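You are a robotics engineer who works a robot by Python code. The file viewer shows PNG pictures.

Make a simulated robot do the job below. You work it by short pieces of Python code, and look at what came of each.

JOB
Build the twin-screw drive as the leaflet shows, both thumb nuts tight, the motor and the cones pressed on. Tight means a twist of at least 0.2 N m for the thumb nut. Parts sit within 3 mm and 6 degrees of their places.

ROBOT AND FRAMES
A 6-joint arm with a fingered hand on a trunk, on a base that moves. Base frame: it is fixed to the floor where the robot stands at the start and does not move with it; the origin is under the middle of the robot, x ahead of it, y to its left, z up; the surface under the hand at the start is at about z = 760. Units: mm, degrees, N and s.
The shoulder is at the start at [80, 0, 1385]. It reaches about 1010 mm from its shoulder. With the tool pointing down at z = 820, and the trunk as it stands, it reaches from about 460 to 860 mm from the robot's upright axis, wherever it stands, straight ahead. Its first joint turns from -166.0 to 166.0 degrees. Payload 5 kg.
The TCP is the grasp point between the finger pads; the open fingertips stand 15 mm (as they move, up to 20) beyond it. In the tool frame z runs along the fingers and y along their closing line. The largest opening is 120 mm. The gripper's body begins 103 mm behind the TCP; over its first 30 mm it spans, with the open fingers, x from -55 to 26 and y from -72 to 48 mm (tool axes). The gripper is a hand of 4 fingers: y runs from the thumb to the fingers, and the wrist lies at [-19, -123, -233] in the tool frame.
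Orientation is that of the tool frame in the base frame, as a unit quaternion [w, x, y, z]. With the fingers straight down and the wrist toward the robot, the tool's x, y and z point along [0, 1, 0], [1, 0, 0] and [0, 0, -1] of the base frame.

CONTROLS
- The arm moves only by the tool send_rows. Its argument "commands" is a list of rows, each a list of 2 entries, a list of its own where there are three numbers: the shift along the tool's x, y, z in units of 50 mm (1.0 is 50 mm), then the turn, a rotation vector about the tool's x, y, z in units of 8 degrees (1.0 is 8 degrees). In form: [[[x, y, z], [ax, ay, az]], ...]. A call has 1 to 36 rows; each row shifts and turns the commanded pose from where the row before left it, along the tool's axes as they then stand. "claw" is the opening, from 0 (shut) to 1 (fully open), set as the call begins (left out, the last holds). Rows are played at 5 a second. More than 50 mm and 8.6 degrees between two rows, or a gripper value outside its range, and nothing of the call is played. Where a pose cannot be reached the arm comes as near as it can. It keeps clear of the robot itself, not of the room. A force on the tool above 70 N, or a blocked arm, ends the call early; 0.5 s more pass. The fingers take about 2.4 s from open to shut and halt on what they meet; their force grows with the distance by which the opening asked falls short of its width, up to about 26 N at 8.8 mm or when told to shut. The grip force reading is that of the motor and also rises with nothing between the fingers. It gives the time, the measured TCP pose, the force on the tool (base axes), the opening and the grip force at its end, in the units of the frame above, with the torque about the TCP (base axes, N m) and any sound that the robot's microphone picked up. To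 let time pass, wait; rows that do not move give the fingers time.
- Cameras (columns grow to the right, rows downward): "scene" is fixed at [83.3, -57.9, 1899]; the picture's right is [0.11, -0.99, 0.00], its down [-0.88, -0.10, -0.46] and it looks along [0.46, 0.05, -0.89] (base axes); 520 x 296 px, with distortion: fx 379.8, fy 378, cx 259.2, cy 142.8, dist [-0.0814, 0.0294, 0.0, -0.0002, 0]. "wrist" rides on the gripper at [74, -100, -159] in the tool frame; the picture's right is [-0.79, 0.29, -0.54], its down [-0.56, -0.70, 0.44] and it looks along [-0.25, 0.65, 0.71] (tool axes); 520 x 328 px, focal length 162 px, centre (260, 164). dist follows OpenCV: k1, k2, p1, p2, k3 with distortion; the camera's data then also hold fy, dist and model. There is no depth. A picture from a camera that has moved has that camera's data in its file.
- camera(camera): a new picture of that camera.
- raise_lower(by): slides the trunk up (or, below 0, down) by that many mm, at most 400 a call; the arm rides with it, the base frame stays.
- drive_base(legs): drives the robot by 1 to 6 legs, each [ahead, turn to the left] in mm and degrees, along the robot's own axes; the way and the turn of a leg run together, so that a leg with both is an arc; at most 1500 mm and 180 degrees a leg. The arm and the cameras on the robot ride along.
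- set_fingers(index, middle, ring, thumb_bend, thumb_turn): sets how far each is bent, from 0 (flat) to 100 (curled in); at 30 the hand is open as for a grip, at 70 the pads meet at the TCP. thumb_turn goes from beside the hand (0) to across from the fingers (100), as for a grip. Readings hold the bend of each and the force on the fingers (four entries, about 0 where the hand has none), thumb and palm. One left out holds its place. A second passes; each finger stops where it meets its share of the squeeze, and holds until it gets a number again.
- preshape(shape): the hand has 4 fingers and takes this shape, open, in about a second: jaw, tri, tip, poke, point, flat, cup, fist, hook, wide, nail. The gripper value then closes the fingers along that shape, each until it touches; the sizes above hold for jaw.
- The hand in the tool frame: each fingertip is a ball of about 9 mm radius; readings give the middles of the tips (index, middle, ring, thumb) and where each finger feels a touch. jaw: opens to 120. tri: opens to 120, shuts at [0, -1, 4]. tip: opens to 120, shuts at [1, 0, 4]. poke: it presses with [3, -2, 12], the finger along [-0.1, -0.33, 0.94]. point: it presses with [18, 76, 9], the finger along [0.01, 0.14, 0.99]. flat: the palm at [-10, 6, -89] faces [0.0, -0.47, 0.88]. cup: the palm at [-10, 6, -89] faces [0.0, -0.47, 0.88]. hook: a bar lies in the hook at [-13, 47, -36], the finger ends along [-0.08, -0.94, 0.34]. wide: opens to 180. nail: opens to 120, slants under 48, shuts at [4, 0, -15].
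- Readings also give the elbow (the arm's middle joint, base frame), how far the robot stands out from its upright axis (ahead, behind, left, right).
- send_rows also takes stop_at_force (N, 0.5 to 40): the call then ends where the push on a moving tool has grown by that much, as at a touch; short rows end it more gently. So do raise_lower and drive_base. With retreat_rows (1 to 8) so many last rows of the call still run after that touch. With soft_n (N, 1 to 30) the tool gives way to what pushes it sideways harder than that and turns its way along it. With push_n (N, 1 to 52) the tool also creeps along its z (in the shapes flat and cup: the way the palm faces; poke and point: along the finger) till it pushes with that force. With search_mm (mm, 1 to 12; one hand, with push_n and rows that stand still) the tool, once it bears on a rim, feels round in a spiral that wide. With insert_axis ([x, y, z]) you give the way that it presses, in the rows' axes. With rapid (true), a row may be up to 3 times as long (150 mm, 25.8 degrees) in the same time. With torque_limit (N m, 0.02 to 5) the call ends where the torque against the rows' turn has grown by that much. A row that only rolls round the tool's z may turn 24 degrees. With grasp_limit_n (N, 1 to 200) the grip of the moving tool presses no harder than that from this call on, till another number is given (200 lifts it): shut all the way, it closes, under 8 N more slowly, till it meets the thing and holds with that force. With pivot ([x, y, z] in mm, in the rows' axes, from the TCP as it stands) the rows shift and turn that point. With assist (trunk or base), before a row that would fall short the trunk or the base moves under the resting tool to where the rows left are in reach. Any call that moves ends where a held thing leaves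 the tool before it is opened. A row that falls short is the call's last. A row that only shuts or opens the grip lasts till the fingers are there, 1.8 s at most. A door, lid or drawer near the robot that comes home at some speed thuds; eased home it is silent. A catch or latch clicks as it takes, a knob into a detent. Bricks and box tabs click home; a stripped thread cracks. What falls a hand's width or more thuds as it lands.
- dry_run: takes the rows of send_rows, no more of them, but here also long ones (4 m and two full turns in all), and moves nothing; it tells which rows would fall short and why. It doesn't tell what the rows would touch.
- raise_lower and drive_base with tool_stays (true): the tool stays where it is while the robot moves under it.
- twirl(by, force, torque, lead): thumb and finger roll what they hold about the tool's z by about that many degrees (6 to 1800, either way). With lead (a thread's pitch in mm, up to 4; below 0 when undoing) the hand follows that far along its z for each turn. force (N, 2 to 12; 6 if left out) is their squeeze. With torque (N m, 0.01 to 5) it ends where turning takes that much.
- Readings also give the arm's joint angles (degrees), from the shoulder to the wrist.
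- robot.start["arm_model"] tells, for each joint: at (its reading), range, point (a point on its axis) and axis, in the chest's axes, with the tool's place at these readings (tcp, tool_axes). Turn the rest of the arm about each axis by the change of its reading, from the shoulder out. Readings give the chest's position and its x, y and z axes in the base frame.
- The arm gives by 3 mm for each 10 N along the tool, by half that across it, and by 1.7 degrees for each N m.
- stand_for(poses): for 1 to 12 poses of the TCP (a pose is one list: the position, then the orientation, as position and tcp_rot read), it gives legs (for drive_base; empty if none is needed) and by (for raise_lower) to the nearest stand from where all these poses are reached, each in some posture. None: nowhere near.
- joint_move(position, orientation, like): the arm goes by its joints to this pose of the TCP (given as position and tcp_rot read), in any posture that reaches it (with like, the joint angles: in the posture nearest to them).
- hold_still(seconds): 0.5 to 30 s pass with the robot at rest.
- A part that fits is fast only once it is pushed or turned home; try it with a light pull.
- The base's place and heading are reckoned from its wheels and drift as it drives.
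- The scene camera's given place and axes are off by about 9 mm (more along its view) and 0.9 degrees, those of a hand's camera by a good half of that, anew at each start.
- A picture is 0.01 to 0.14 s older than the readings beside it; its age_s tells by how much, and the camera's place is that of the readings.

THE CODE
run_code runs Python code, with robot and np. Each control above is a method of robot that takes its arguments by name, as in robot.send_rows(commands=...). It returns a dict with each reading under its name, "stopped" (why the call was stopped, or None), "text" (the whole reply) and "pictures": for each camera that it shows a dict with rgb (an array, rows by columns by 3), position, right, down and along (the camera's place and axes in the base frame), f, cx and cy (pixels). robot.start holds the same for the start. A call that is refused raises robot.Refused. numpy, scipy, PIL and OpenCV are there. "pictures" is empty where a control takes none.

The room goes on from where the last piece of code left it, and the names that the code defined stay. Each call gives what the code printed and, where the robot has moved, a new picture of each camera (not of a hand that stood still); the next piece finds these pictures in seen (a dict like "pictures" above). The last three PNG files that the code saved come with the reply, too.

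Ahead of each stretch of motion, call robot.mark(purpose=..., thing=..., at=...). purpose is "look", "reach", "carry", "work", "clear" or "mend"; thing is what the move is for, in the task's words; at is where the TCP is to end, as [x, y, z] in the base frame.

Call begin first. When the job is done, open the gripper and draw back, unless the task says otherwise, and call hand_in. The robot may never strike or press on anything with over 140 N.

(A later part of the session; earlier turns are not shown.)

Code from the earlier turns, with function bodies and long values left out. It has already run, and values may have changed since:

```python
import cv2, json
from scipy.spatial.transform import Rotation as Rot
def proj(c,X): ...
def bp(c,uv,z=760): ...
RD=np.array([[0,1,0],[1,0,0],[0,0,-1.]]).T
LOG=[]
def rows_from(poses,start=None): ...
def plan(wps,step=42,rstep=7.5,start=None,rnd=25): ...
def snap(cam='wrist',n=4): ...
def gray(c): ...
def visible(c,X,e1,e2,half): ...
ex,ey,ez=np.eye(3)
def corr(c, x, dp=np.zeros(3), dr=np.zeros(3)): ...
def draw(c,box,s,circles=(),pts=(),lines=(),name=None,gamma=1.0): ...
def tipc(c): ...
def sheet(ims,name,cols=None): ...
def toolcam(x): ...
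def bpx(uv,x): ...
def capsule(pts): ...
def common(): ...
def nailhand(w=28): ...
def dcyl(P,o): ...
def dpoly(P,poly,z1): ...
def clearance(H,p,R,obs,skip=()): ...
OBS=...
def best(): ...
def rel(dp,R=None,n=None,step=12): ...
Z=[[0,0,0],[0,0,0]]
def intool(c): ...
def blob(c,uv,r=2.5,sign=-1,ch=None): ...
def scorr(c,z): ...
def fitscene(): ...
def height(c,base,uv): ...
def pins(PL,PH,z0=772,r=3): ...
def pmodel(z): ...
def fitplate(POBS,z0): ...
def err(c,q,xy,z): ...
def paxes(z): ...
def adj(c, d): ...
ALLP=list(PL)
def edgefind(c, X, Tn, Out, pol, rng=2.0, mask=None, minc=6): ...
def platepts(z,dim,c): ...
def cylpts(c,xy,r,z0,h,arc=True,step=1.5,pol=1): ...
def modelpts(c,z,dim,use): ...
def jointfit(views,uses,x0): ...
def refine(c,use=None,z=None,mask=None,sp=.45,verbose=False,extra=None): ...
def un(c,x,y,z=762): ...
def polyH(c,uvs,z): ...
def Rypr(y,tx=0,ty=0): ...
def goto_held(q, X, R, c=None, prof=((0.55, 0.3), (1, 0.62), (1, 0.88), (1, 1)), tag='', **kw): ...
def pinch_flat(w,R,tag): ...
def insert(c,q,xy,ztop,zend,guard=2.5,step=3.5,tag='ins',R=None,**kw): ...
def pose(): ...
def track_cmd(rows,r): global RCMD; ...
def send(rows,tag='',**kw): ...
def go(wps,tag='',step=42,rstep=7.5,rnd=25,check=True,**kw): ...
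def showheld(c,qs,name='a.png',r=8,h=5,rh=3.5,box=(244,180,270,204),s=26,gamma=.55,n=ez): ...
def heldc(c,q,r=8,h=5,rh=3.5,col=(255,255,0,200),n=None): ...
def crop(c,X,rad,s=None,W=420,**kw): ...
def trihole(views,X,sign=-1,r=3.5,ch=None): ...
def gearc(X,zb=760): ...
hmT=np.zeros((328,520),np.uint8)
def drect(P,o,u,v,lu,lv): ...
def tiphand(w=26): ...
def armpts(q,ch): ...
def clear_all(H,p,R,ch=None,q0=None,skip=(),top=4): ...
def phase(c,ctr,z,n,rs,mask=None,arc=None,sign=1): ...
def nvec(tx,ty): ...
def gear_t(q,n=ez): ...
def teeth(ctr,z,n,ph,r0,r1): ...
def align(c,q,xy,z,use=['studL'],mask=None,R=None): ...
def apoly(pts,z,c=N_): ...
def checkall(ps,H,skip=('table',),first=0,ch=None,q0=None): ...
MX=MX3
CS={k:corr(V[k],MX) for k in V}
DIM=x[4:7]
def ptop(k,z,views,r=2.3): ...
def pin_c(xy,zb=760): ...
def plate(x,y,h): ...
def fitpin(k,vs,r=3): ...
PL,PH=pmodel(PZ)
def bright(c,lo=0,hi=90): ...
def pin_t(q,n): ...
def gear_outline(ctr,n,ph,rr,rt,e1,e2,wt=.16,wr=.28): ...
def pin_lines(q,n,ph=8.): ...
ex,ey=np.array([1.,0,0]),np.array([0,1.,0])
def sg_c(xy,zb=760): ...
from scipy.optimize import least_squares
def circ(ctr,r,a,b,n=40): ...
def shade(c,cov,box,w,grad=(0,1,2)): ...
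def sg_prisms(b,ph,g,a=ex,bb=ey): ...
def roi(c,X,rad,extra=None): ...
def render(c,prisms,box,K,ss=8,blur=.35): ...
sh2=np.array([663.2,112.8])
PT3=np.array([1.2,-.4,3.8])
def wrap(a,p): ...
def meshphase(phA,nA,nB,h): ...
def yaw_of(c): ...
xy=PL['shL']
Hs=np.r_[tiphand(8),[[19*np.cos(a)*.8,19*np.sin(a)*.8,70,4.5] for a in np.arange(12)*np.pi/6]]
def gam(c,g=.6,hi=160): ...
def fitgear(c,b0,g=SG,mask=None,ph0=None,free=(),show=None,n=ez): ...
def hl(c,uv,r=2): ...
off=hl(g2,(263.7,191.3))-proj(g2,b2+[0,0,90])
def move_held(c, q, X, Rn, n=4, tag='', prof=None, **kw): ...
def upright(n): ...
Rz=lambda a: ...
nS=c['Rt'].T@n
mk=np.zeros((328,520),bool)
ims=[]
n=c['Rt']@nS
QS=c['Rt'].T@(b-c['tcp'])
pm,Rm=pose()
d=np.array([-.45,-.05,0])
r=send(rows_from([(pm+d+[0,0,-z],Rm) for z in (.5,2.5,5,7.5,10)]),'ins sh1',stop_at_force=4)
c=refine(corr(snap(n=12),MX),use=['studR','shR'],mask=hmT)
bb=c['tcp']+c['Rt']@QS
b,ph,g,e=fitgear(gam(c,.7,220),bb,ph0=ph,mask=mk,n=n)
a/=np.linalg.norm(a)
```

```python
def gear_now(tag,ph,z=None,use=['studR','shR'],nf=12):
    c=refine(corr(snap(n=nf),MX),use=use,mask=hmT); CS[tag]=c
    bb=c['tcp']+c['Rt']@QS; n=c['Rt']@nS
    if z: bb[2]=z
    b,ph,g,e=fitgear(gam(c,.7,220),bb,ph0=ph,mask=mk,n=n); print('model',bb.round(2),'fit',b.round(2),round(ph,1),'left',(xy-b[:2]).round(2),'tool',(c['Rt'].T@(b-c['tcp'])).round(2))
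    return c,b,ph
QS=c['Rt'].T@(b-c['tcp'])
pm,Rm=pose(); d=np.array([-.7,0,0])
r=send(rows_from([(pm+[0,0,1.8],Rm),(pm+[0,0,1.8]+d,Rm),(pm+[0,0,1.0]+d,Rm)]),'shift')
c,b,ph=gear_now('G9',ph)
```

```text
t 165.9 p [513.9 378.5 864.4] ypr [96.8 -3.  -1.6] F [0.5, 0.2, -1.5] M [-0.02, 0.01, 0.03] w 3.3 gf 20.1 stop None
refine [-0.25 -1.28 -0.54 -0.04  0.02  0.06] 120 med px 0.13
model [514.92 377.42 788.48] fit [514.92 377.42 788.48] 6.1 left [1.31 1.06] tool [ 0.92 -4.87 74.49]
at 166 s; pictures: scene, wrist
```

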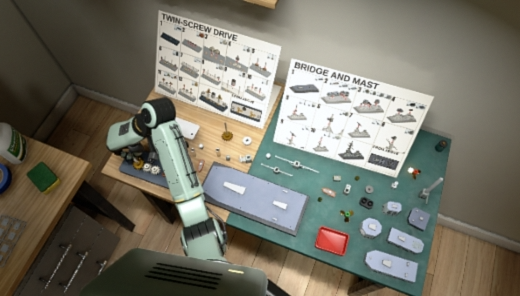

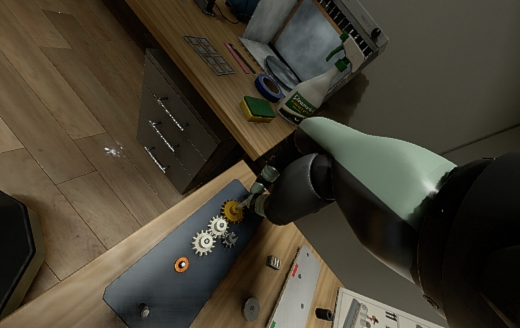

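```python
def hubfit(c,k,r=7.8,z=797.5):
    # white hub top of an idler: centre of the dark ring around the pin
    X=np.r_[PL[k],z]; u=proj(c,X); return blob(c,u,r=3.2,sign=-1)-u
for k in ('G5','G6','G7','G8','G9'):
    v=CS[k]; X=np.r_[PL['shR'],787.5]; u=proj(v,X)
    n=v['Rt']@nS; bb=v['tcp']+v['Rt']@QS
    res=[]
    for d in ([.6,.4,0],[-.6,-.4,0],[.4,-.6,0]):
        b_,ph_,_,e=fitgear(gam(v,.7,220),bb+d,ph0=6,mask=mk,n=n); res.append(b_)
    res=np.array(res)
    print(k,v['tcp'].round(2),v['tp'],'idL',hubfit(v,'idL').round(2),'idR',hubfit(v,'idR').round(2),'shR',(blob(v,u,2.5,1)-u).round(2))
    print('    gear',(res.mean(0)-np.r_[xy,0]).round(2),res.std(0).round(2),'tool',(v['Rt'].T@(res.mean(0)-v['tcp'])).round(2),Rot.from_matrix(v['Rt']@RD.T).as_euler('ZYX',degrees=True).round(2))
```

```text
G5 [515.35 378.52 866.56] [514.4 378.6 867.4] idL [ 0.27 -0.13] idR [0.3  0.08] shR [0.36 0.07]
    gear [-1.0000e-01  9.0000e-02  7.9191e+02] [0.03 0.03 0.  ] tool [ 1.14 -4.16 74.53] [95.72 -3.17 -1.48]
G6 [516.01 378.04 862.24] [514.2 378.  861.7] idL [ 0.58 -0.27] idR [-0.27  0.02] shR [ 0.11 -0.02]
    gear [ 7.400e-01 -6.400e-01  7.876e+02] [0.03 0.02 0.  ] tool [ 1.21 -4.24 74.52] [97.03 -3.01 -1.65]
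G7 [515.24 379.33 862.71] [515.  380.1 862.8] idL [ 0.64 -0.31] idR [ 0.34 -0.09] shR [ 0.78 -0.65]
    gear [4.5000e-01 1.9000e-01 7.8807e+02] [0.03 0.02 0.  ] tool [ 0.6  -4.79 74.49] [97.08 -3.04 -1.51]
G8 [515.53 379.26 862.1 ] [514.2 379.3 863. ] idL [ 0.82 -0.45] idR [ 0.14 -0.07] shR [ 0.28 -0.12]
    gear [ 4.8000e-01 -1.7000e-01  7.8746e+02] [0.05 0.07 0.  ] tool [ 0.94 -4.95 74.49] [97.02 -2.97 -1.55]
G9 [513.61 378.26 863.12] [513.9 378.5 864.4] idL [0.47 0.26] idR [0.08 0.09] shR [ 0.13 -0.08]
    gear [ -1.11  -1.02 788.48] [0.02 0.01 0.  ] tool [ 0.72 -4.86 74.5 ] [97.   -2.98 -1.63]
at 166 s; pictures: none, as the robot has not moved
```

```python
def patchshift(ca,cb,X,rad,srch=3.):
    # world shift of b's picture content against a's, on the plane through X
    t=np.arange(-rad,rad+.1,.7); gx,gy=np.meshgrid(t,t); m=np.hypot(gx,gy)<=rad
    P=np.c_[gx[m]+X[0],gy[m]+X[1],np.full(m.sum(),X[2])]
    def S(c,P):
        u=proj(c,P).astype(np.float32); g=cv2.GaussianBlur(gray(c),(0,0),.6); v=cv2.remap(g,u[None,:,0]-.5,u[None,:,1]-.5,cv2.INTER_CUBIC)[0]; return (v-v.mean())/v.std()
    A=S(ca,P); s=least_squares(lambda d:S(cb,P+[d[0],d[1],0])-A,[0,0],diff_step=None,x_scale=1,jac=lambda d:np.stack([(S(cb,P+[d[0]+.3*e[0],d[1]+.3*e[1],0])-S(cb,P+[d[0]-.3*e[0],d[1]-.3*e[1],0]))/.6 for e in np.eye(2)],1))
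    return s.x.round(2)
for k in ('G5','G6','G7','G8','G9'):
    print(k,[patchshift(CS['P2'],CS[k],np.r_[PL[n_],z_],r_) for n_,z_,r_ in(('idL',797.5,9),('idR',797.5,9),('shR',781,11))],[patchshift(CS['G5'],CS[k],np.r_[PL[n_],z_],r_) for n_,z_,r_ in(('idL',797.5,9),('idR',797.5,9),('shR',781,11))])
ims=[]
for k in ('G5','G6','G7','G8','G9'):
    v=CS[k]; X=np.r_[PL['idL'],797.5]; ims.append(crop(v,X,11,W=340,circles=[(X,2.5),(X,7.8)],pts=[X],gamma=1.5))
sheet(ims,'a.png',cols=3)
```

```text
G5 [array([-0.13, -0.16]), array([0.02, 0.44]), array([ 0.28, -0.1 ])] [array([0., 0.]), array([0., 0.]), array([0., 0.])]
G6 [array([0.  , 0.13]), array([-0.29,  0.31]), array([ 0.04, -0.07])] [array([0.15, 0.3 ]), array([-0.3 , -0.14]), array([-0.24,  0.01])]
G7 [array([0.07, 0.24]), array([0.19, 1.05]), array([0.29, 0.71])] [array([0.23, 0.4 ]), array([0.12, 0.66]), array([-0.01,  0.82])]
G8 [array([0.16, 0.31]), array([-0.06,  0.48]), array([0.09, 0.09])] [array([0.31, 0.46]), array([-0.08,  0.05]), array([-0.19,  0.16])]
G9 [array([ 0.04, -0.54]), array([-0.05,  0.4 ]), array([ 0.11, -0.11])] [array([ 0.15, -0.34]), array([-0.08, -0.  ]), array([-0.15, -0.  ])]
at 166 s; pictures: a.png
```

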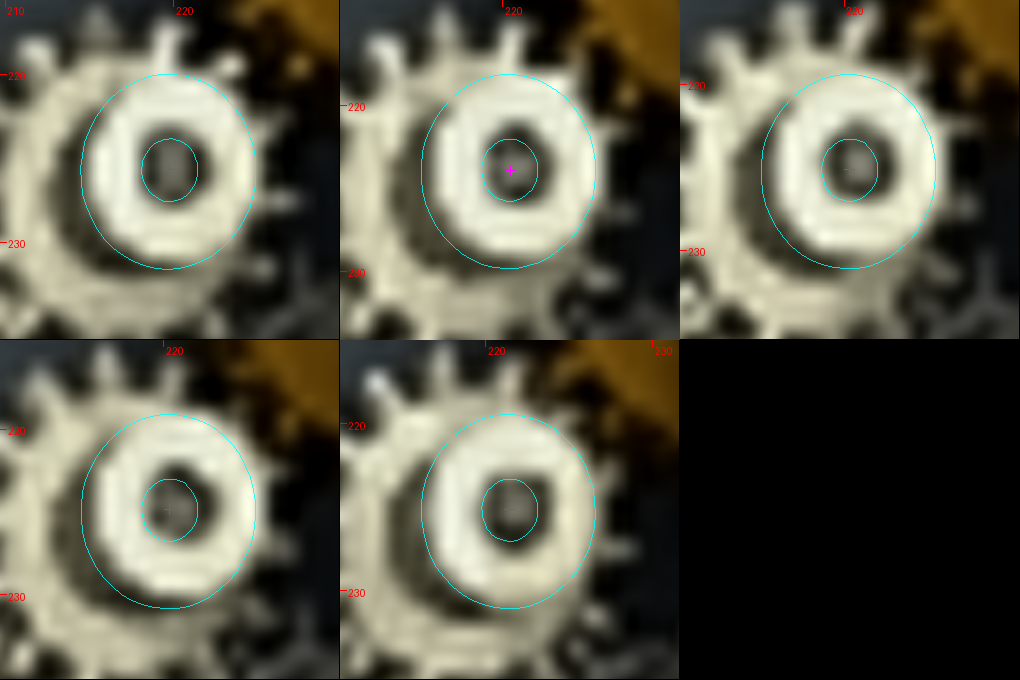

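```python
ims=[]
for k in ('G1','G2'):
    v=refine(CS[k],use=['studL','studR','shL','shR'],mask=hmT,sp=1.)
    X=np.r_[PL['idR'],786]
    ims.append(crop(v,X,30,W=520,gamma=1.2))
    ims.append(crop(v,X,30,W=520,gamma=1.2,circles=[(np.r_[PL['idR'],z],16,None,col) for z,col in((780,(255,0,0,200)),(786,(0,255,0,200)),(788,(0,0,255,200)))]+[(np.r_[PL['idR'],797.5],7.8),(np.r_[PL['shR'],787.5],2.5),(np.r_[PL['shR'],780],8),(np.r_[PL['shR'],775.2],8)]))
sheet(ims,'a.png',cols=2)
```

```text
refine [1.07 0.24 1.09 0.04 0.12 0.15] 210 med px 0.12
refine [ 0.11 -1.6   0.21  0.02  0.05  0.11] 176 med px 0.09
at 166 s; pictures: a.png
```

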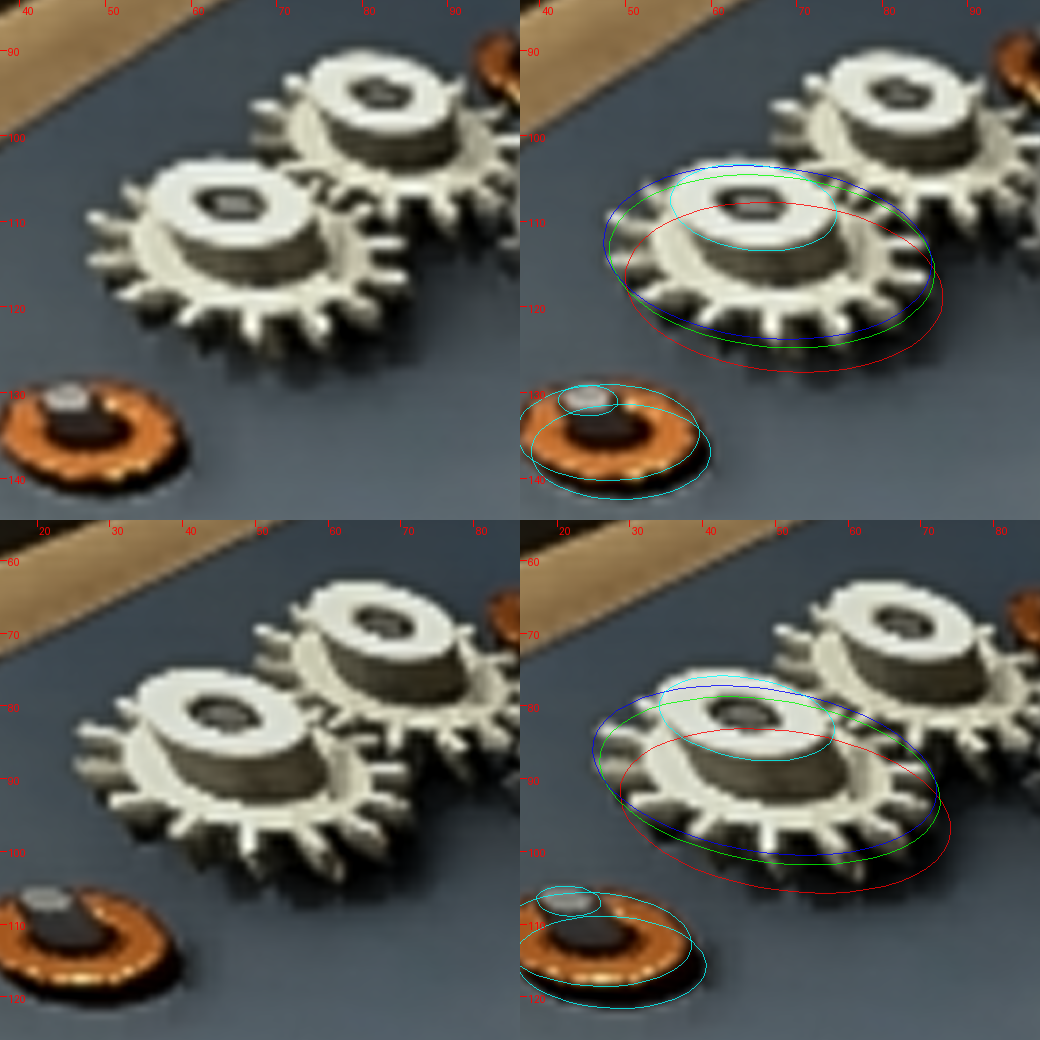

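```python
pm,Rm=pose(); d=np.array([1.2,1.35,0.2])
r=send(rows_from([(pm+d,Rm)]),'shift')
c,b,ph=gear_now('G10',ph)
def local(k): print([patchshift(CS['G5'],CS[k],np.r_[PL[n_],z_],r_) for n_,z_,r_ in(('idL',797.5,9),('idR',797.5,9),('shR',781,11))])
local('G10')
n=c['Rt']@nS; bb=c['tcp']+c['Rt']@QS
print(np.mean([fitgear(gam(c,.7,220),bb+d,ph0=6,mask=mk,n=n)[0] for d in ([.6,.4,0],[-.6,-.4,0])],0)-np.r_[xy,0])
```

```text
t 166.6 p [513.9 380.1 864.1] ypr [96.8 -3.  -1.6] F [0.3, -1.1, -0.6] M [0.01, 0.02, 0.01] w 3.3 gf 20.0 stop None
refine [ 0.62 -1.34 -0.48 -0.06 -0.02  0.07] 120 med px 0.12
model [516.01 378.73 788.14] fit [515.52 378.52 788.14] 6.0 left [ 0.72 -0.04] tool [ 1.43 -5.02 74.47]
[array([0.18, 0.09]), array([ 0.01, -0.09]), array([-0.22,  0.01])]
[-8.38856595e-01  4.35346866e-02  7.88138879e+02]
at 167 s; pictures: scene, wrist
```

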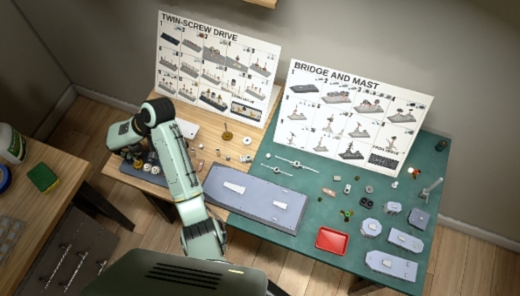

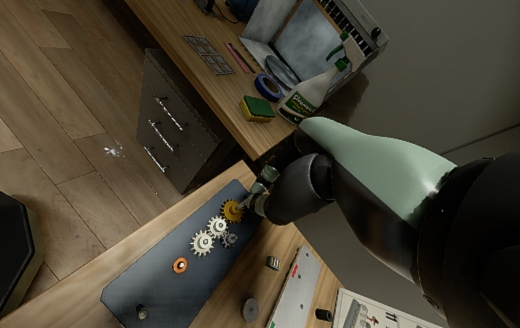

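```python
ims=[]
for k in ('G5','G6','G7','G8','G9','G10'):
    v=CS[k]; ims.append(draw(intool(gam(v,.7,220)),(218,195,248,225),11.5,circles=[((1.,-4.6,74.5-6),15.6,nS),((1.,-4.6,74.5-13.6),7,nS)])); print(k,hl(v,(265.3,190)).round(2))
sheet(ims,'a.png',cols=3)
def pixshift(a,b,ctr,rad):
    t=np.arange(-rad,rad+.1,.5); gx,gy=np.meshgrid(t,t); m=np.hypot(gx,gy)<=rad; U=np.c_[gx[m]+ctr[0],gy[m]+ctr[1]]
    def S(c,U):
        g=gray(c); g=cv2.GaussianBlur(g,(0,0),.6)-cv2.GaussianBlur(g,(0,0),2.); U=U.astype(np.float32); v=cv2.remap(g,U[None,:,0]-.5,U[None,:,1]-.5,cv2.INTER_CUBIC)[0]; return (v-v.mean())/v.std()
    A=S(a,U); return least_squares(lambda d:S(b,U+d)-A,[0,0],jac=lambda d:np.stack([(S(b,U+d+.2*e)-S(b,U+d-.2*e))/.4 for e in np.eye(2)],1)).x.round(2)
for k in ('G6','G7','G8','G9','G10'): print(k,pixshift(CS['G5'],CS[k],(233,210),6),pixshift(CS['G5'],CS[k],(233,210),12))
```

```text
G5 [265.5 189.5]
G6 [265.5  189.48]
G7 [265.44 190.51]
G8 [265.59 189.82]
G9 [265.5 189.5]
G10 [266.34 190.61]
G6 [ 0.02 -0.08] [ 0.07 -0.15]
G7 [0.1  0.36] [0.22 0.34]
G8 [-0.01  0.59] [0.   0.44]
G9 [0.02 0.46] [0.13 0.37]
G10 [-0.31  0.34] [-0.29  0.19]
at 167 s; pictures: a.png
```

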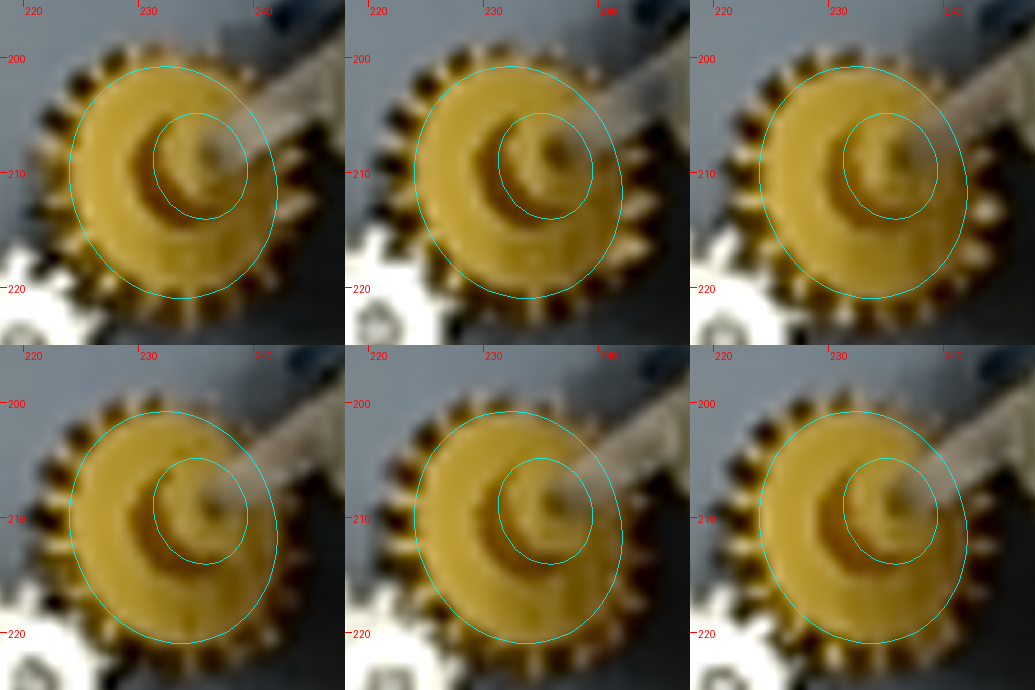

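```python
ims=[]
for k,off_ in (('G5',(-.1,.09,791.9)),('G10',(-.8,0,788.2))):
    v=CS[k]; n=v['Rt']@nS; b_=np.r_[xy+off_[:2],off_[2]]; X=np.r_[(PL['idL']+xy)/2,790]
    pl=phase(v,PL['idL'],788,14,[13.5,14.3,15],arc=(170,90)); print(pl)
    ims.append(crop(gam(v,.7,230),X,22,W=520))
    ims.append(crop(gam(v,.7,230),X,22,W=520,lines=[gear_outline(np.r_[PL['idL'],788],14,pl[0],11.6,16,ex,ey,.08,.2),gear_outline(b_+[0,0,6],18,5 if k=='G5' else 6,15.65,19.5,ex,ey,.05,.18)]))
sheet(ims,'a.png',cols=2)
```

```text
(2.6, 29.2)
(1.2, 31.4)
at 167 s; pictures: a.png
```

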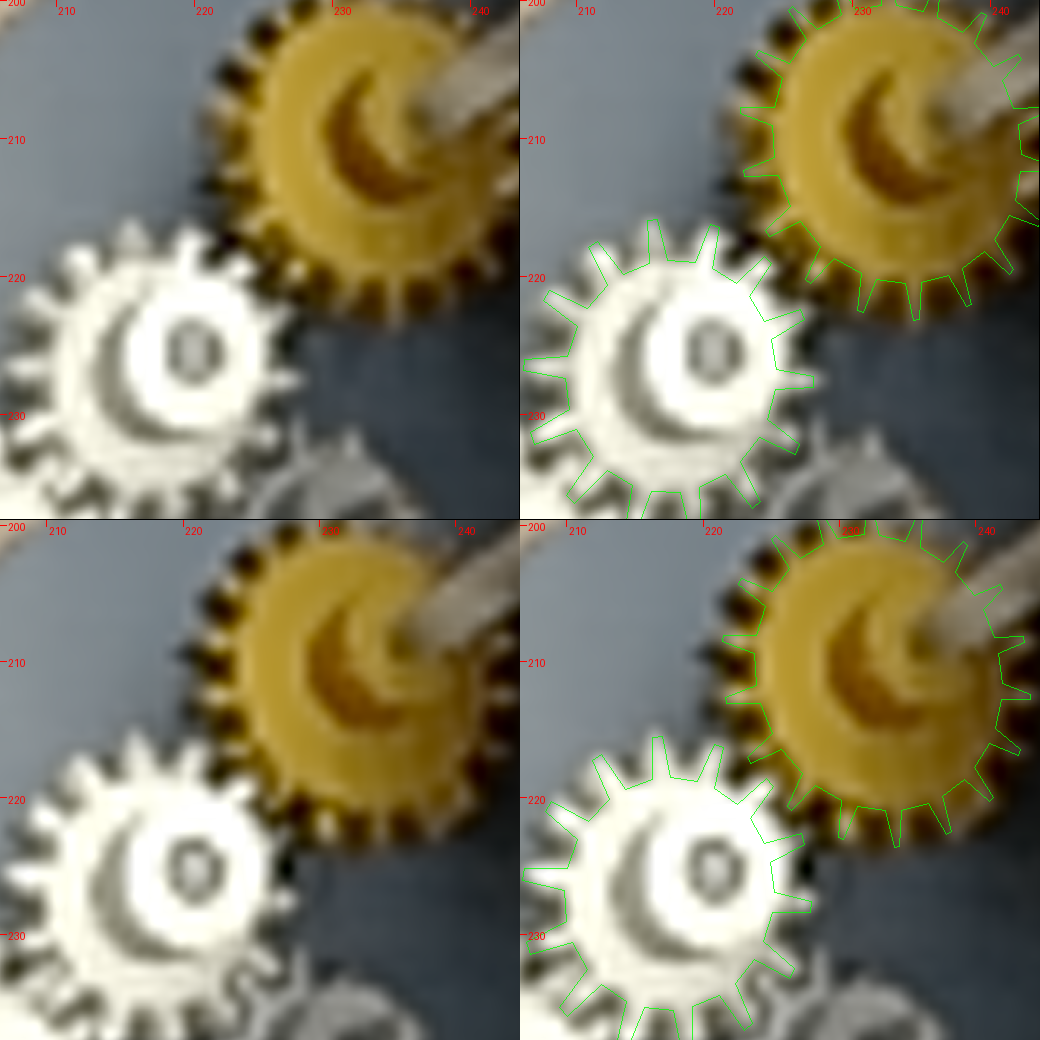

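```python
for k in ('G6','G7','G8','G9','G10'): print(k,'gear',pixshift(CS['G5'],CS[k],(233,210),6),'shaft',pixshift(CS['G5'],CS[k],(243,204),4),'thumb',pixshift(CS['G5'],CS[k],(258,204),8),'index',pixshift(CS['G5'],CS[k],(265,178),9),'hand',pixshift(CS['G5'],CS[k],(320,170),20))
for t,r_ in LOG[-8:]: print(t,r_['fingertips'][0],r_['fingertips'][3],r_['ft_force'],r_['moment'],r_['touch'][0],r_['touch'][3],r_.get('sound'))
print(LOG[-3][1]['text'])
```

```text
G6 gear [ 0.02 -0.08] shaft [-0.01 -0.37] thumb [ 0.03 -0.05] index [0.14 0.02] hand [-0.   -0.02]
G7 gear [0.1  0.36] shaft [-0.17 -0.07] thumb [-0.01 -0.06] index [0.09 0.02] hand [0. 0.]
G8 gear [-0.01  0.59] shaft [-0.21  0.18] thumb [ 0.01 -0.11] index [ 0.11 -0.  ] hand [0. 0.]
G9 gear [0.02 0.46] shaft [-0.3   0.24] thumb [-0.01 -0.06] index [ 0.11 -0.  ] hand [0. 0.]
G10 gear [-0.31  0.34] shaft [-0.14  0.02] thumb [-0.01 -0.08] index [ 0.09 -0.  ] hand [0. 0.]
grip sh1 [2.7, 7.1, 4.3] [-1.1, -10.8, 3.0] [0.2, 0.3, 0.6] [0.03, 0.03, 0.02] [1.7, 2.4, 4.3] [0.6, -3.9, 3.2] None
carry sh1 [2.7, 7.1, 4.3] [-1.1, -10.8, 3.0] [-0.6, 0.5, -1.3] [0.03, 0.0, 0.01] [1.9, 1.1, 4.1] [1.4, -4.0, 3.2] None
align sh1 [2.9, 7.7, 5.4] [0.3, -9.7, 3.3] [-0.1, -0.2, -1.3] [-0.02, -0.02, 0.0] [1.7, 3.1, 3.5] [0.4, -2.9, 2.5] None
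ins sh1 [2.9, 7.7, 5.4] [0.3, -9.7, 3.3] [0.0, 0.2, 0.7] [0.02, -0.04, 0.02] [2.2, 3.3, 3.9] [1.1, -3.0, 2.9] None
shift [2.9, 7.7, 5.4] [0.3, -9.7, 3.3] [-0.3, 0.1, -1.1] [0.03, 0.03, -0.02] [2.5, 2.5, 4.4] [0.9, -2.9, 3.1] None
ins sh1 [2.9, 7.7, 5.4] [0.3, -9.7, 3.3] [0.2, 0.6, -0.5] [-0.01, 0.01, -0.01] [2.1, 2.6, 4.1] [0.6, -3.0, 2.9] None
shift [2.9, 7.7, 5.4] [0.3, -9.7, 3.3] [0.5, 0.2, -1.5] [-0.02, 0.01, 0.03] [1.9, 2.7, 4.2] [1.1, -2.7, 3.9] None
shift [2.9, 7.7, 5.4] [0.3, -9.7, 3.3] [0.3, -1.1, -0.6] [0.01, 0.02, 0.01] [2.1, 3.4, 3.6] [1.7, -3.1, 3.0] None
time: 164.8
position: [514.2, 379.3, 863.0]
tcp_rot: [0.012, -0.059, 0.998, 0.027]
ft_force: [0.2, 0.6, -0.5]
moment: [-0.01, 0.01, -0.01]
grip_width: 3.3
finger_force: 20.3
shape: tip
bend: [70.0, 100.0, 100.0, 69.0, 100.0]
finger forces: [17.3, 0.0, 0.1, 0.0, 17.3, 0.0]
fingertips: [[2.9, 7.7, 5.4], [-11.2, -1.5, -69.2], [-33.0, -5.1, -78.4], [0.3, -9.7, 3.3]]
touch: [[2.1, 2.6, 4.1], -, -, [0.6, -3.0, 2.9]]
joint angles: [-28.0, 25.4, 0.0, 93.8, 36.8, -98.8, -56.8]
elbow: [267.7, 98.1, 958.8]
joints allow a turn about the tool's z of: [140.0, -40.0]
trunk travel left (down, up): [-588.0, 252.0]
robot x, y, heading: [-0.8, 0.2, -0.1]
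stands out: [600.0, 296.0, 427.0, 338.0]
chest position: [-0.7, 0.2, 1309.1]
chest axes: [[1.0, 0.0, 0.0], [0.0, 1.0, -0.0001], [0.0, 0.0001, 1.0]]
stopped in row 4: the force on the tool changed by as much as was asked; the commanded pose now lies on the row's line, as far along as the tool got
at 167 s; pictures: none, as the robot has not moved
```

```python
def gear_now(tag,ph,z=None,use=['studR','shR'],nf=10,ref='G5',loc=(('idR',797.5,9),('shR',781,11))):
    c=refine(corr(snap(n=nf),MX),use=use,mask=hmT); CS[tag]=c
    bb=c['tcp']+c['Rt']@QS; n=c['Rt']@nS
    if z: bb[2]=z
    fs=[fitgear(gam(c,.7,220),bb+d,ph0=ph,mask=mk,n=n) for d in ([.6,.4,0],[-.6,-.4,0])]
    b=np.mean([f[0] for f in fs],0); ph=fs[0][1]
    lo=[patchshift(CS[ref],c,np.r_[PL[n_],z_],r_) for n_,z_,r_ in loc]
    print('tcp',c['tcp'].round(2),'fit',b.round(2),round(ph,1),'offset',(b[:2]-xy).round(2),'patch',lo,'tool',(c['Rt'].T@(b-c['tcp'])).round(2))
    return c,b,ph
pm,Rm=pose()
r=send(rows_from([(pm+[0,0,2.2],Rm),(pm+[.7,.15,2.2],Rm),(pm+[.7,.15,1.2],Rm)]),'shift')
c,b,ph=gear_now('G11',6)
```

```text
t 167.2 p [516.5 379.4 866. ] ypr [96.8 -3.  -1.6] F [0.1, 0.2, -0.9] M [-0.01, -0.01, 0.02] w 3.3 gf 19.8 stop None
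refine [-0.64 -0.38 -0.25 -0.03  0.05  0.06] 122 med px 0.13
tcp [516.04 379.96 864.82] fit [517.54 379.24 790.18] 5.4 offset [1.3  0.76] patch [array([-0.04, -0.03]), array([-0.16, -0.01])] tool [ 0.63 -4.85 74.49]
at 167 s; pictures: scene, wrist
```

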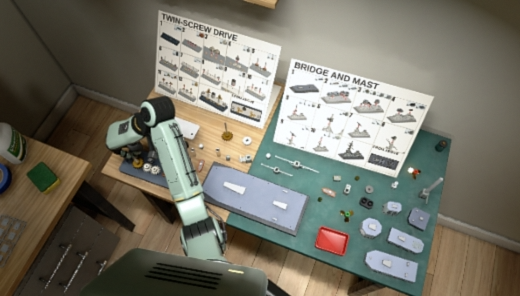

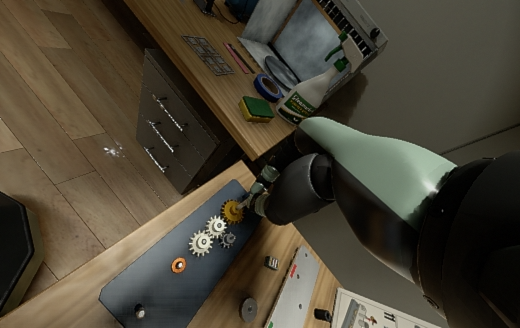

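```python
QS=np.array([.88,-4.89,74.5]); bb=c['tcp']+c['Rt']@QS; d=np.r_[xy-bb[:2],0]+[0,.1,0]; print(d)
pm,Rm=pose()
r=send(rows_from([(pm+d,Rm)]+[(pm+d+[0,0,-z],Rm) for z in (1.5,3.5,6,8.5,11.5)]),'ins sh1',stop_at_force=3)
if r['stopped'] and r['position'][2]>859:
    ax=(Rm.T@[0,0,-1.]).round(4).tolist()
    r=send([Z]*3,'search',push_n=4,search_mm=2,insert_axis=ax); print(r['text'])
c,b,ph=gear_now('G12',6)
crop(gam(c,.7,220),b+[0,0,25],50,W=800,name='a.png')
```

```text
[-1.04504322 -0.59030663  0.        ]
t 169.2 p [514.5 379.5 855.8] ypr [96.8 -3.  -1.6] F [-0.6, -0.1, -0.4] M [0.01, -0.05, 0.02] w 2.9 gf 19.9 stop stopped in row 6: the force on the tool changed by as much as was asked; the commanded pose now lies on the row's line, as far along as the tool got
refine [ 0.16  0.09  0.34 -0.03  0.01  0.13] 126 med px 0.15
tcp [514.95 380.09 855.11] fit [516.49 379.62 780.46] 5.1 offset [0.25 1.14] patch [array([-0.15, -0.11]), array([-0.11,  0.12])] tool [ 0.54 -4.44 74.53]
at 169 s; pictures: scene, wrist, a.png
```

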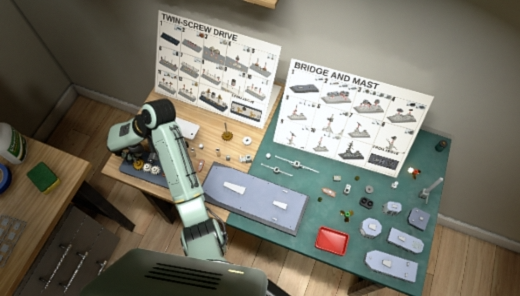

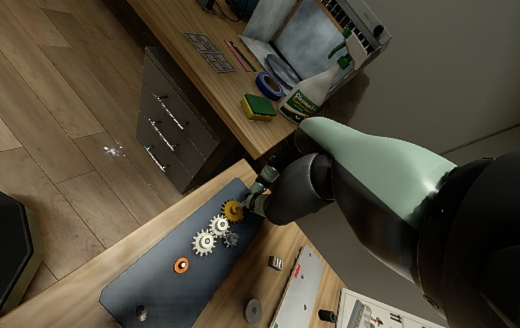

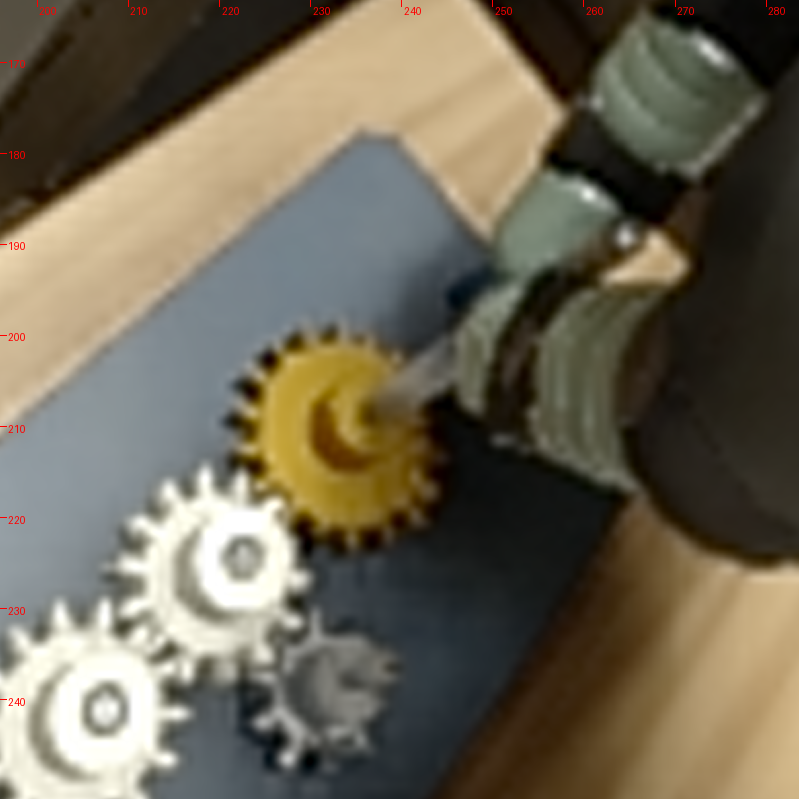

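```python
robot.mark(purpose='clear',thing='shaft gear',at=[515,380,890])
r=send([Z],'open',claw=24/120)
xyL=PL['shL']; OBS['sh1']=(xyL[0],xyL[1],3,871); OBS['g1']=(xyL[0],xyL[1],20,789); OBS['shL']=(xyL[0],xyL[1],7,795)
OBS['sh2']=(sh2[0],sh2[1],3,851)
p0,R0=pose(); R=Rypr(80,0,0)
for yaw in (80,90,97,105): print(yaw,clear_all(tiphand(26),np.r_[PL['shR'],855],Rypr(yaw,0,0),skip=('table',)),clear_all(tiphand(26),np.r_[PL['shR'],905],Rypr(yaw,0,0),skip=('table',))[1].round())
t=sh2-R[:2,:2]@PT3[:2]-[1.5,0]
wps=[(p0+[0,0,42],R0),([590,245,900],Rypr(88,0,0)),([*t,886],R),([*t,872],R)]
checkall(plan(wps,rnd=14),tiphand(27))
robot.mark(purpose='reach',thing='shaft gear',at=[663,113,834])
r=go(wps,'to sh2',rnd=14)
c=corr(snap(n=6),MX); CS['H1']=c; print(c['tcp'])
fs=[fitgear(c,np.r_[sh2,760]+d,ph0=16,mask=mk) for d in ([.6,.4,0],[-.6,-.4,0])]; b=np.mean([f[0] for f in fs],0); ph=fs[0][1]; print(b,ph)
sheet([crop(c,[*sh2,800],45,W=520,gamma=.7,circles=[(b+[0,0,90],3)]+tipc(c),lines=[gear_outline(b+[0,0,6],18,ph,15.65,19.5,ex,ey,.05,.18)]),crop(c,[*xyL,815],60,W=520,gamma=.8,circles=[(np.r_[xyL,870],3),(np.r_[xyL,788],19.5)])],'a.png')
```

```text
t 170.9 p [514.7 379.5 855.7] ypr [96.8 -3.  -1.6] F [-0.5, -0.4, -0.7] M [0.02, -0.02, -0.01] w 26.3 gf 0.1 stop None
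80 ([(34.2, 'studR'), (41.8, 'sh1'), (43.8, 'gearR'), (51.9, 'pinions')], array([ -21.59891206,   15.19528242,    0.        ,  109.47907615,
         31.51882004, -101.25352337,  -45.57908904]), np.float64(1.969545950191812e-13)) [ -22.   19.    0.  114.   33. -108.  -41.]
90 ([(34.7, 'studR'), (44.0, 'gearR'), (44.8, 'sh1'), (53.7, 'gearL')], array([ -20.79269177,   17.78348033,    0.        ,  105.58756298,
         35.65769082, -105.1298328 ,  -53.97651394]), np.float64(3.202982556452444e-13)) [ -21.   21.    0.  110.   37. -111.  -49.]
97 ([(35.4, 'studR'), (44.3, 'gearR'), (47.6, 'sh1'), (54.4, 'gearL')], array([ -20.5316995 ,   19.67372577,    0.        ,  102.66466061,
         37.96540238, -107.95990187,  -59.71456036]), np.float64(7.048546549183568e-11)) [ -21.   23.    0.  107.   40. -114.  -55.]
105 ([(36.6, 'studR'), (44.7, 'gearR'), (46.6, 'sh1'), (54.6, 'teethR')], array([ -20.51311043,   21.87574605,    0.        ,   99.17743992,
         40.00478126, -111.25667415,  -66.20002365]), np.float64(2.2993599275135666e-10)) [ -20.   24.    0.  104.   42. -115.  -61.]
ik 0.0 j6 108 n 10 sh1:9 sh1:14 sh1:37 sh1:73 sl1:88 sl1:87 sh2:58 sh2:30 sh2:25 sh2:14
t 173.4 p [661.1 113.5 874.1] ypr [80.2 -0.  -0.1] F [0.2, -0.2, -0.4] M [0.0, 0.03, -0.02] w 26.1 gf 0.0 stop None
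[661.90790524 114.08845787 873.39972903]
[664.08343518 113.29943004 760.        ] 15.428313587267855
at 173 s; pictures: scene, wrist, a.png
```

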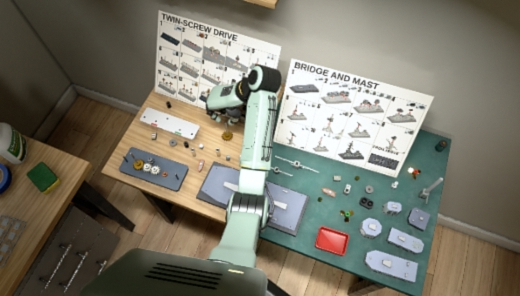

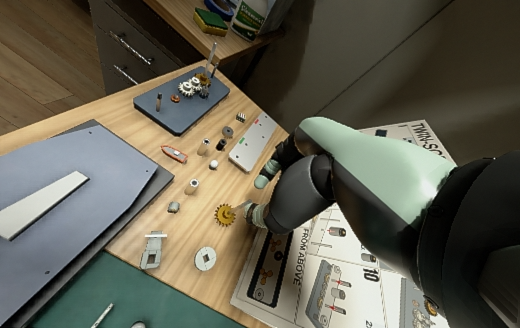

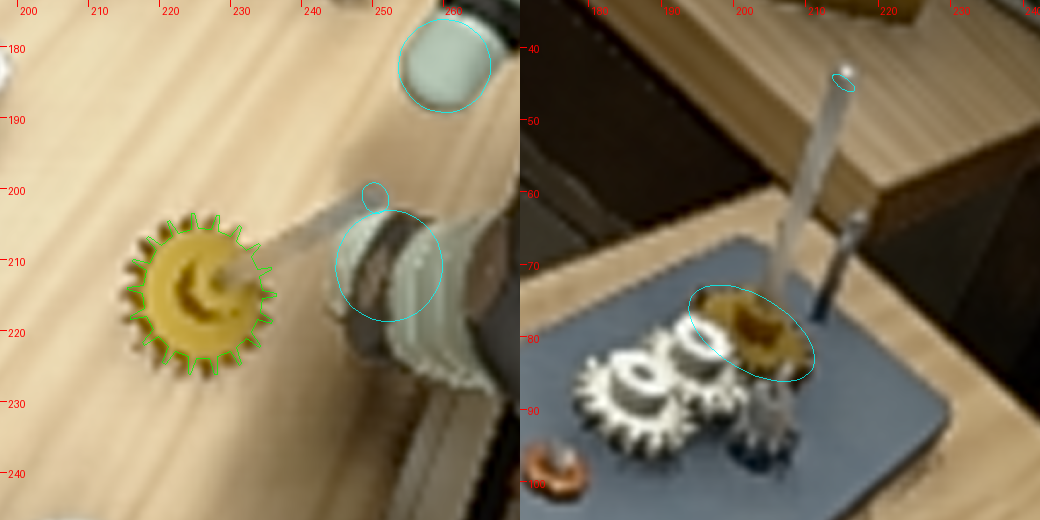

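```python
PT3=np.array([1.2,-.8,3.8])
r=goto_held(PT3,[*(b[:2]-[.25,.45]-[1.,.4]),829],R,c,stop_at_force=4)
c=corr(snap(n=6),MX); CS['H2']=c
fs=[fitgear(c,np.r_[sh2,760]+d,ph0=15.5,mask=mk) for d in ([.6,.4,0],[-.6,-.4,0])]; b=np.mean([f[0] for f in fs],0); ph=fs[0][1]; print(b,ph,c['tcp'])
qs=c['Rt'].T@(b-[.25,.45,0]+[0,0,70]-c['tcp']); print('shaft in tool',qs)
crop(c,[*sh2,800],45,W=620,gamma=.9,circles=[(b+[0,0,90],3)]+tipc(c),lines=[gear_outline(b+[0,0,6],18,ph,15.65,19.5,ex,ey,.05,.18)],name='a.png')
```

```text
t 175.4 p [664.4 111.3 831.2] ypr [79.8  0.1  0.1] F [0.4, -0.4, -0.6] M [0.02, 0.0, 0.01] w 26.1 gf 0.0 stop None
[663.89904046 113.54451533 760.        ] 15.202146706952279 [664.97000166 111.7343629  831.3664712 ]
shaft in tool [1.54321638 1.10439995 1.36419331]
at 175 s; pictures: scene, wrist, a.png
```

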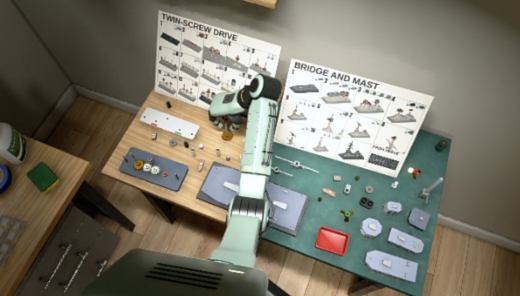

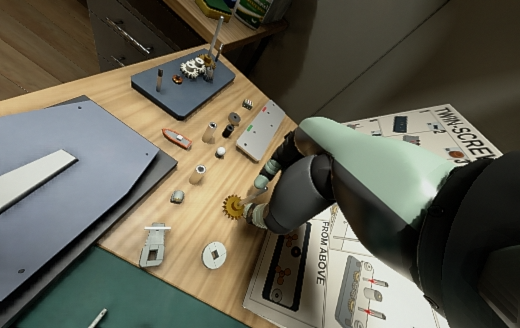

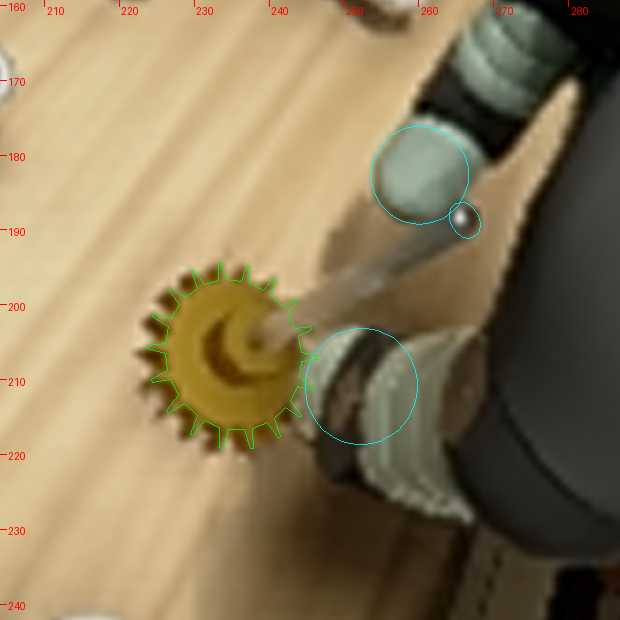

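```python
r=send([[[.2/50,1.7/50,0],[0,0,0]]]+[Z]*5,'grip sh2',claw=0,grasp_limit_n=20)
print(r['fingertips'],r.get('touch'),r['finger forces'])
c=corr(snap(n=6),MX); CS['H3']=c
fs=[fitgear(c,np.r_[sh2,760]+d,mask=mk) for d in ([.6,.4,0],[-.6,-.4,0])]; b=np.mean([f[0] for f in fs],0); ph=fs[0][1]; print(b,ph,fs[1][1],c['tcp'])
print('bottom in tool',c['Rt'].T@(b-c['tcp']))
crop(c,[*sh2,800],45,W=620,gamma=.9,circles=[(b+[0,0,90],3)]+tipc(c),lines=[gear_outline(b+[0,0,6],18,ph,15.65,19.5,ex,ey,.05,.18)],name='a.png')
print(phase(CS['G12'],PL['idR'],788,14,[13.5,14.3,15],arc=(250,100)),phase(CS['G11'],PL['idR'],788,14,[13.5,14.3,15],arc=(250,100)))
```

```text
t 177.1 p [665.1 112.7 832.2] ypr [79.8  0.1 -0. ] F [0.5, 0.3, -0.5] M [0.03, 0.01, -0.02] w 1.6 gf 9.6 stop None
[[2.8, 7.0, 5.2], [-10.6, -4.7, -59.0], [-33.1, -7.6, -69.3], [-1.0, -11.1, 2.5]] [[2.7, 0.9, 5.2], None, None, [2.3, -5.1, 3.1]] [17.8, 0.0, 0.0, 0.0, 17.2, 0.1]
[664.11079387 110.33872104 760.        ] 2.798137244613036 2.4987384658935583 [665.69867285 113.42779866 832.46328799]
bottom in tool [ 1.13170052 -3.24053363 72.45599771]
(7.8, 32.7) (8.0, 33.8)
at 177 s; pictures: scene, wrist, a.png
```

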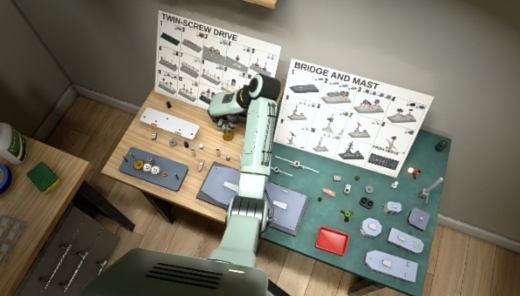

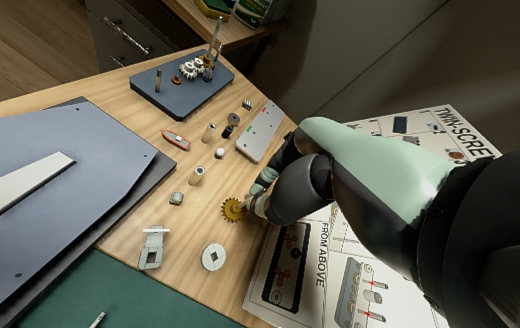

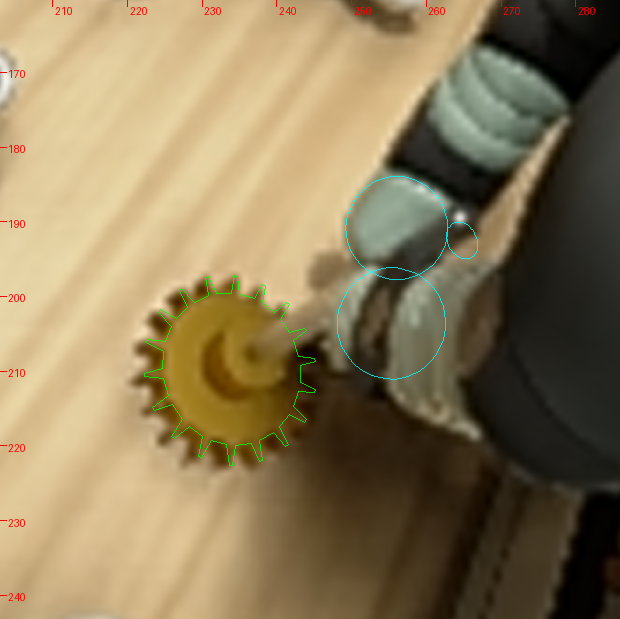

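```python
xy=PL['shR']
robot.mark(purpose='carry',thing='shaft gear',at=[float(xy[0]),float(xy[1]),853])
zS=(CS['H2']['tcp'][2]+CS['H3']['tcp'][2])/2-760; print(zS)
r=send(rel([0,0,10],n=2),'lift')
print(r['fingertips'],r.get('touch'),r['finger forces'])
c=corr(snap(n=6),MX); CS['H4']=c
QS=np.array([1.1,-3.3,zS+.6]); bb=c['tcp']+c['Rt']@QS; n=ez.copy()
for it in range(2):
    fs=[fitgear(c,bb+d,ph0=2.7,mask=mk,n=n) for d in ([.6,.4,0],[-.6,-.4,0])]; b=np.mean([f[0] for f in fs],0); ph=fs[0][1]
    u=hl(c,(264.6,189.5)); top=bp(c,u-off,b[2]+90); n=(top-b)/np.linalg.norm(top-b)
    print(u,c['Rt'].T@(b-c['tcp']),c['Rt'].T@(top-c['tcp']),ph,c['Rt'].T@n)
crop(c,[*sh2,810],45,W=620,gamma=.9,circles=[(b+90*n,3)]+tipc(c),lines=[gear_outline(b+[0,0,6],18,ph,15.65,19.5,ex,ey,.05,.18)],name='a.png')
```

```text
71.91487959417782
t 178.0 p [663.1 113.6 841.8] ypr [79.8  0.1 -0. ] F [-0.2, -0.4, -0.3] M [0.02, 0.02, -0.01] w 0.3 gf 15.1 stop None
[[2.8, 7.0, 5.2], [-10.9, -4.2, -69.1], [-32.9, -5.9, -77.2], [-1.1, -11.7, 3.0]] [[3.4, 0.7, 5.6], None, None, [1.4, -5.1, 4.0]] [9.8, 0.0, 0.1, 0.0, 9.8, 0.1]
[264.38271217 189.38271217] [ 1.21522786 -4.3661285  72.50800139] [  1.77203629   0.57894511 -17.49508747] 1.3085019499126163 [ 0.00617675  0.05485638 -0.99841664]
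[264.38271217 189.38271217] [ 1.12944687 -4.722222   72.50863895] [  1.77203629   0.57894511 -17.49508747] 0.3172923315813625 [ 0.00712664  0.05879258 -0.99818605]
at 178 s; pictures: scene, wrist, a.png
```

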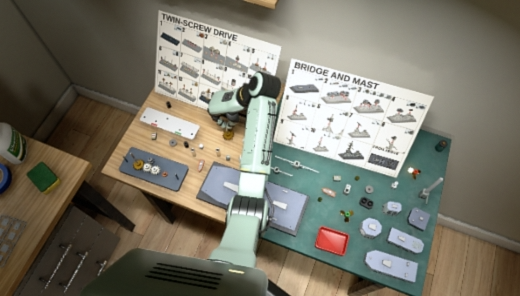

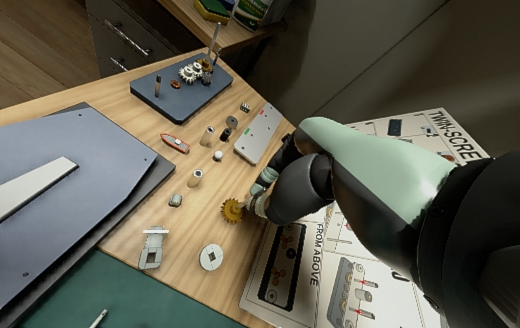

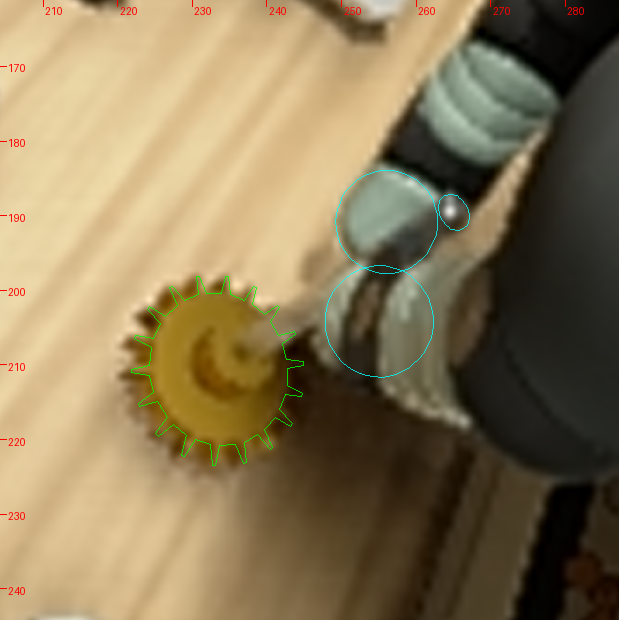

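```python
QS=c['Rt'].T@(b-c['tcp']); nS=c['Rt'].T@n; ph=.8; phT=ph-yaw_of(c)
want=meshphase(7.9,14,18,257.2); dy=10+wrap(want-ph-10,20); print(want,dy)
p0,R0=pose(); Rg=Rz(dy)@upright(n)@R0
tgt=np.r_[xy+[-1,.5],797]-Rg@QS
wps=[(p0+[0,0,40],R0),([630,190,892],Rz(dy*.5)@R0),(tgt+[45,-10,16],Rg),(tgt+[0,0,12],Rg),(tgt,Rg)]
checkall(plan(wps,step=34,rnd=18),Hs,skip=('table','sh2','g2'))
r=go(wps,'carry sh2',step=34,rnd=18)
print(r['fingertips'],r.get('touch'),r['finger forces'])
c,b,ph=gear_now('H5',(phT+80+dy)%20,use=['studL','studR'],loc=(('idR',797.5,9),('idL',797.5,9)))
n=c['Rt']@nS; a=ex-n*(ex@n); a/=np.linalg.norm(a); print(n,hl(c,(264.6,189.5)))
crop(gam(c,.7,220),b+[0,0,8],50,W=900,lines=[gear_outline(b+6*n,18,ph,15.65,19.5,a,np.cross(n,a),.05,.18)],circles=[(b+13.6*n,7,n),(b+13.6*n,3,n),(b+90*n,3,n)]+pins(PL,PH),name='a.png')
```

```text
1.099999999999966 0.2999999999999652
ik 0.0 j6 106 n 11 sl2:47 sl2:44 sl2:37 dome:35 sl1:20 sl1:14 sl1:23 teethR:39 gearR:16 gearR:8 gearR:0
t 180.7 p [498.5 290.2 869.2] ypr [80.1 -3.4  0.4] F [-0.3, 0.8, 0.4] M [-0.04, 0.0, -0.02] w 0.6 gf 20.6 stop None
[[3.4, 3.3, 3.6], [-11.2, -2.5, -69.8], [-33.1, -5.6, -76.3], [0.2, -7.0, 2.0]] None [0.0, 0.0, 0.0, 0.1, 0.0, 0.0]
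refine [-0.99 -1.15  0.4  -0.    0.06  0.13] 163 med px 0.14
tcp [497.49 289.47 869.19] fit [499.36 289.53 796.55] 0.3 offset [3.5  0.76] patch [array([-0.88,  0.27]), array([-0.95,  0.08])] tool [-2.43 -3.83 72.52]
[1.16192205e-03 8.38686852e-04 9.99898636e-01] [264.95661797 191.15328344]
at 182 s; pictures: scene, wrist, a.png
```

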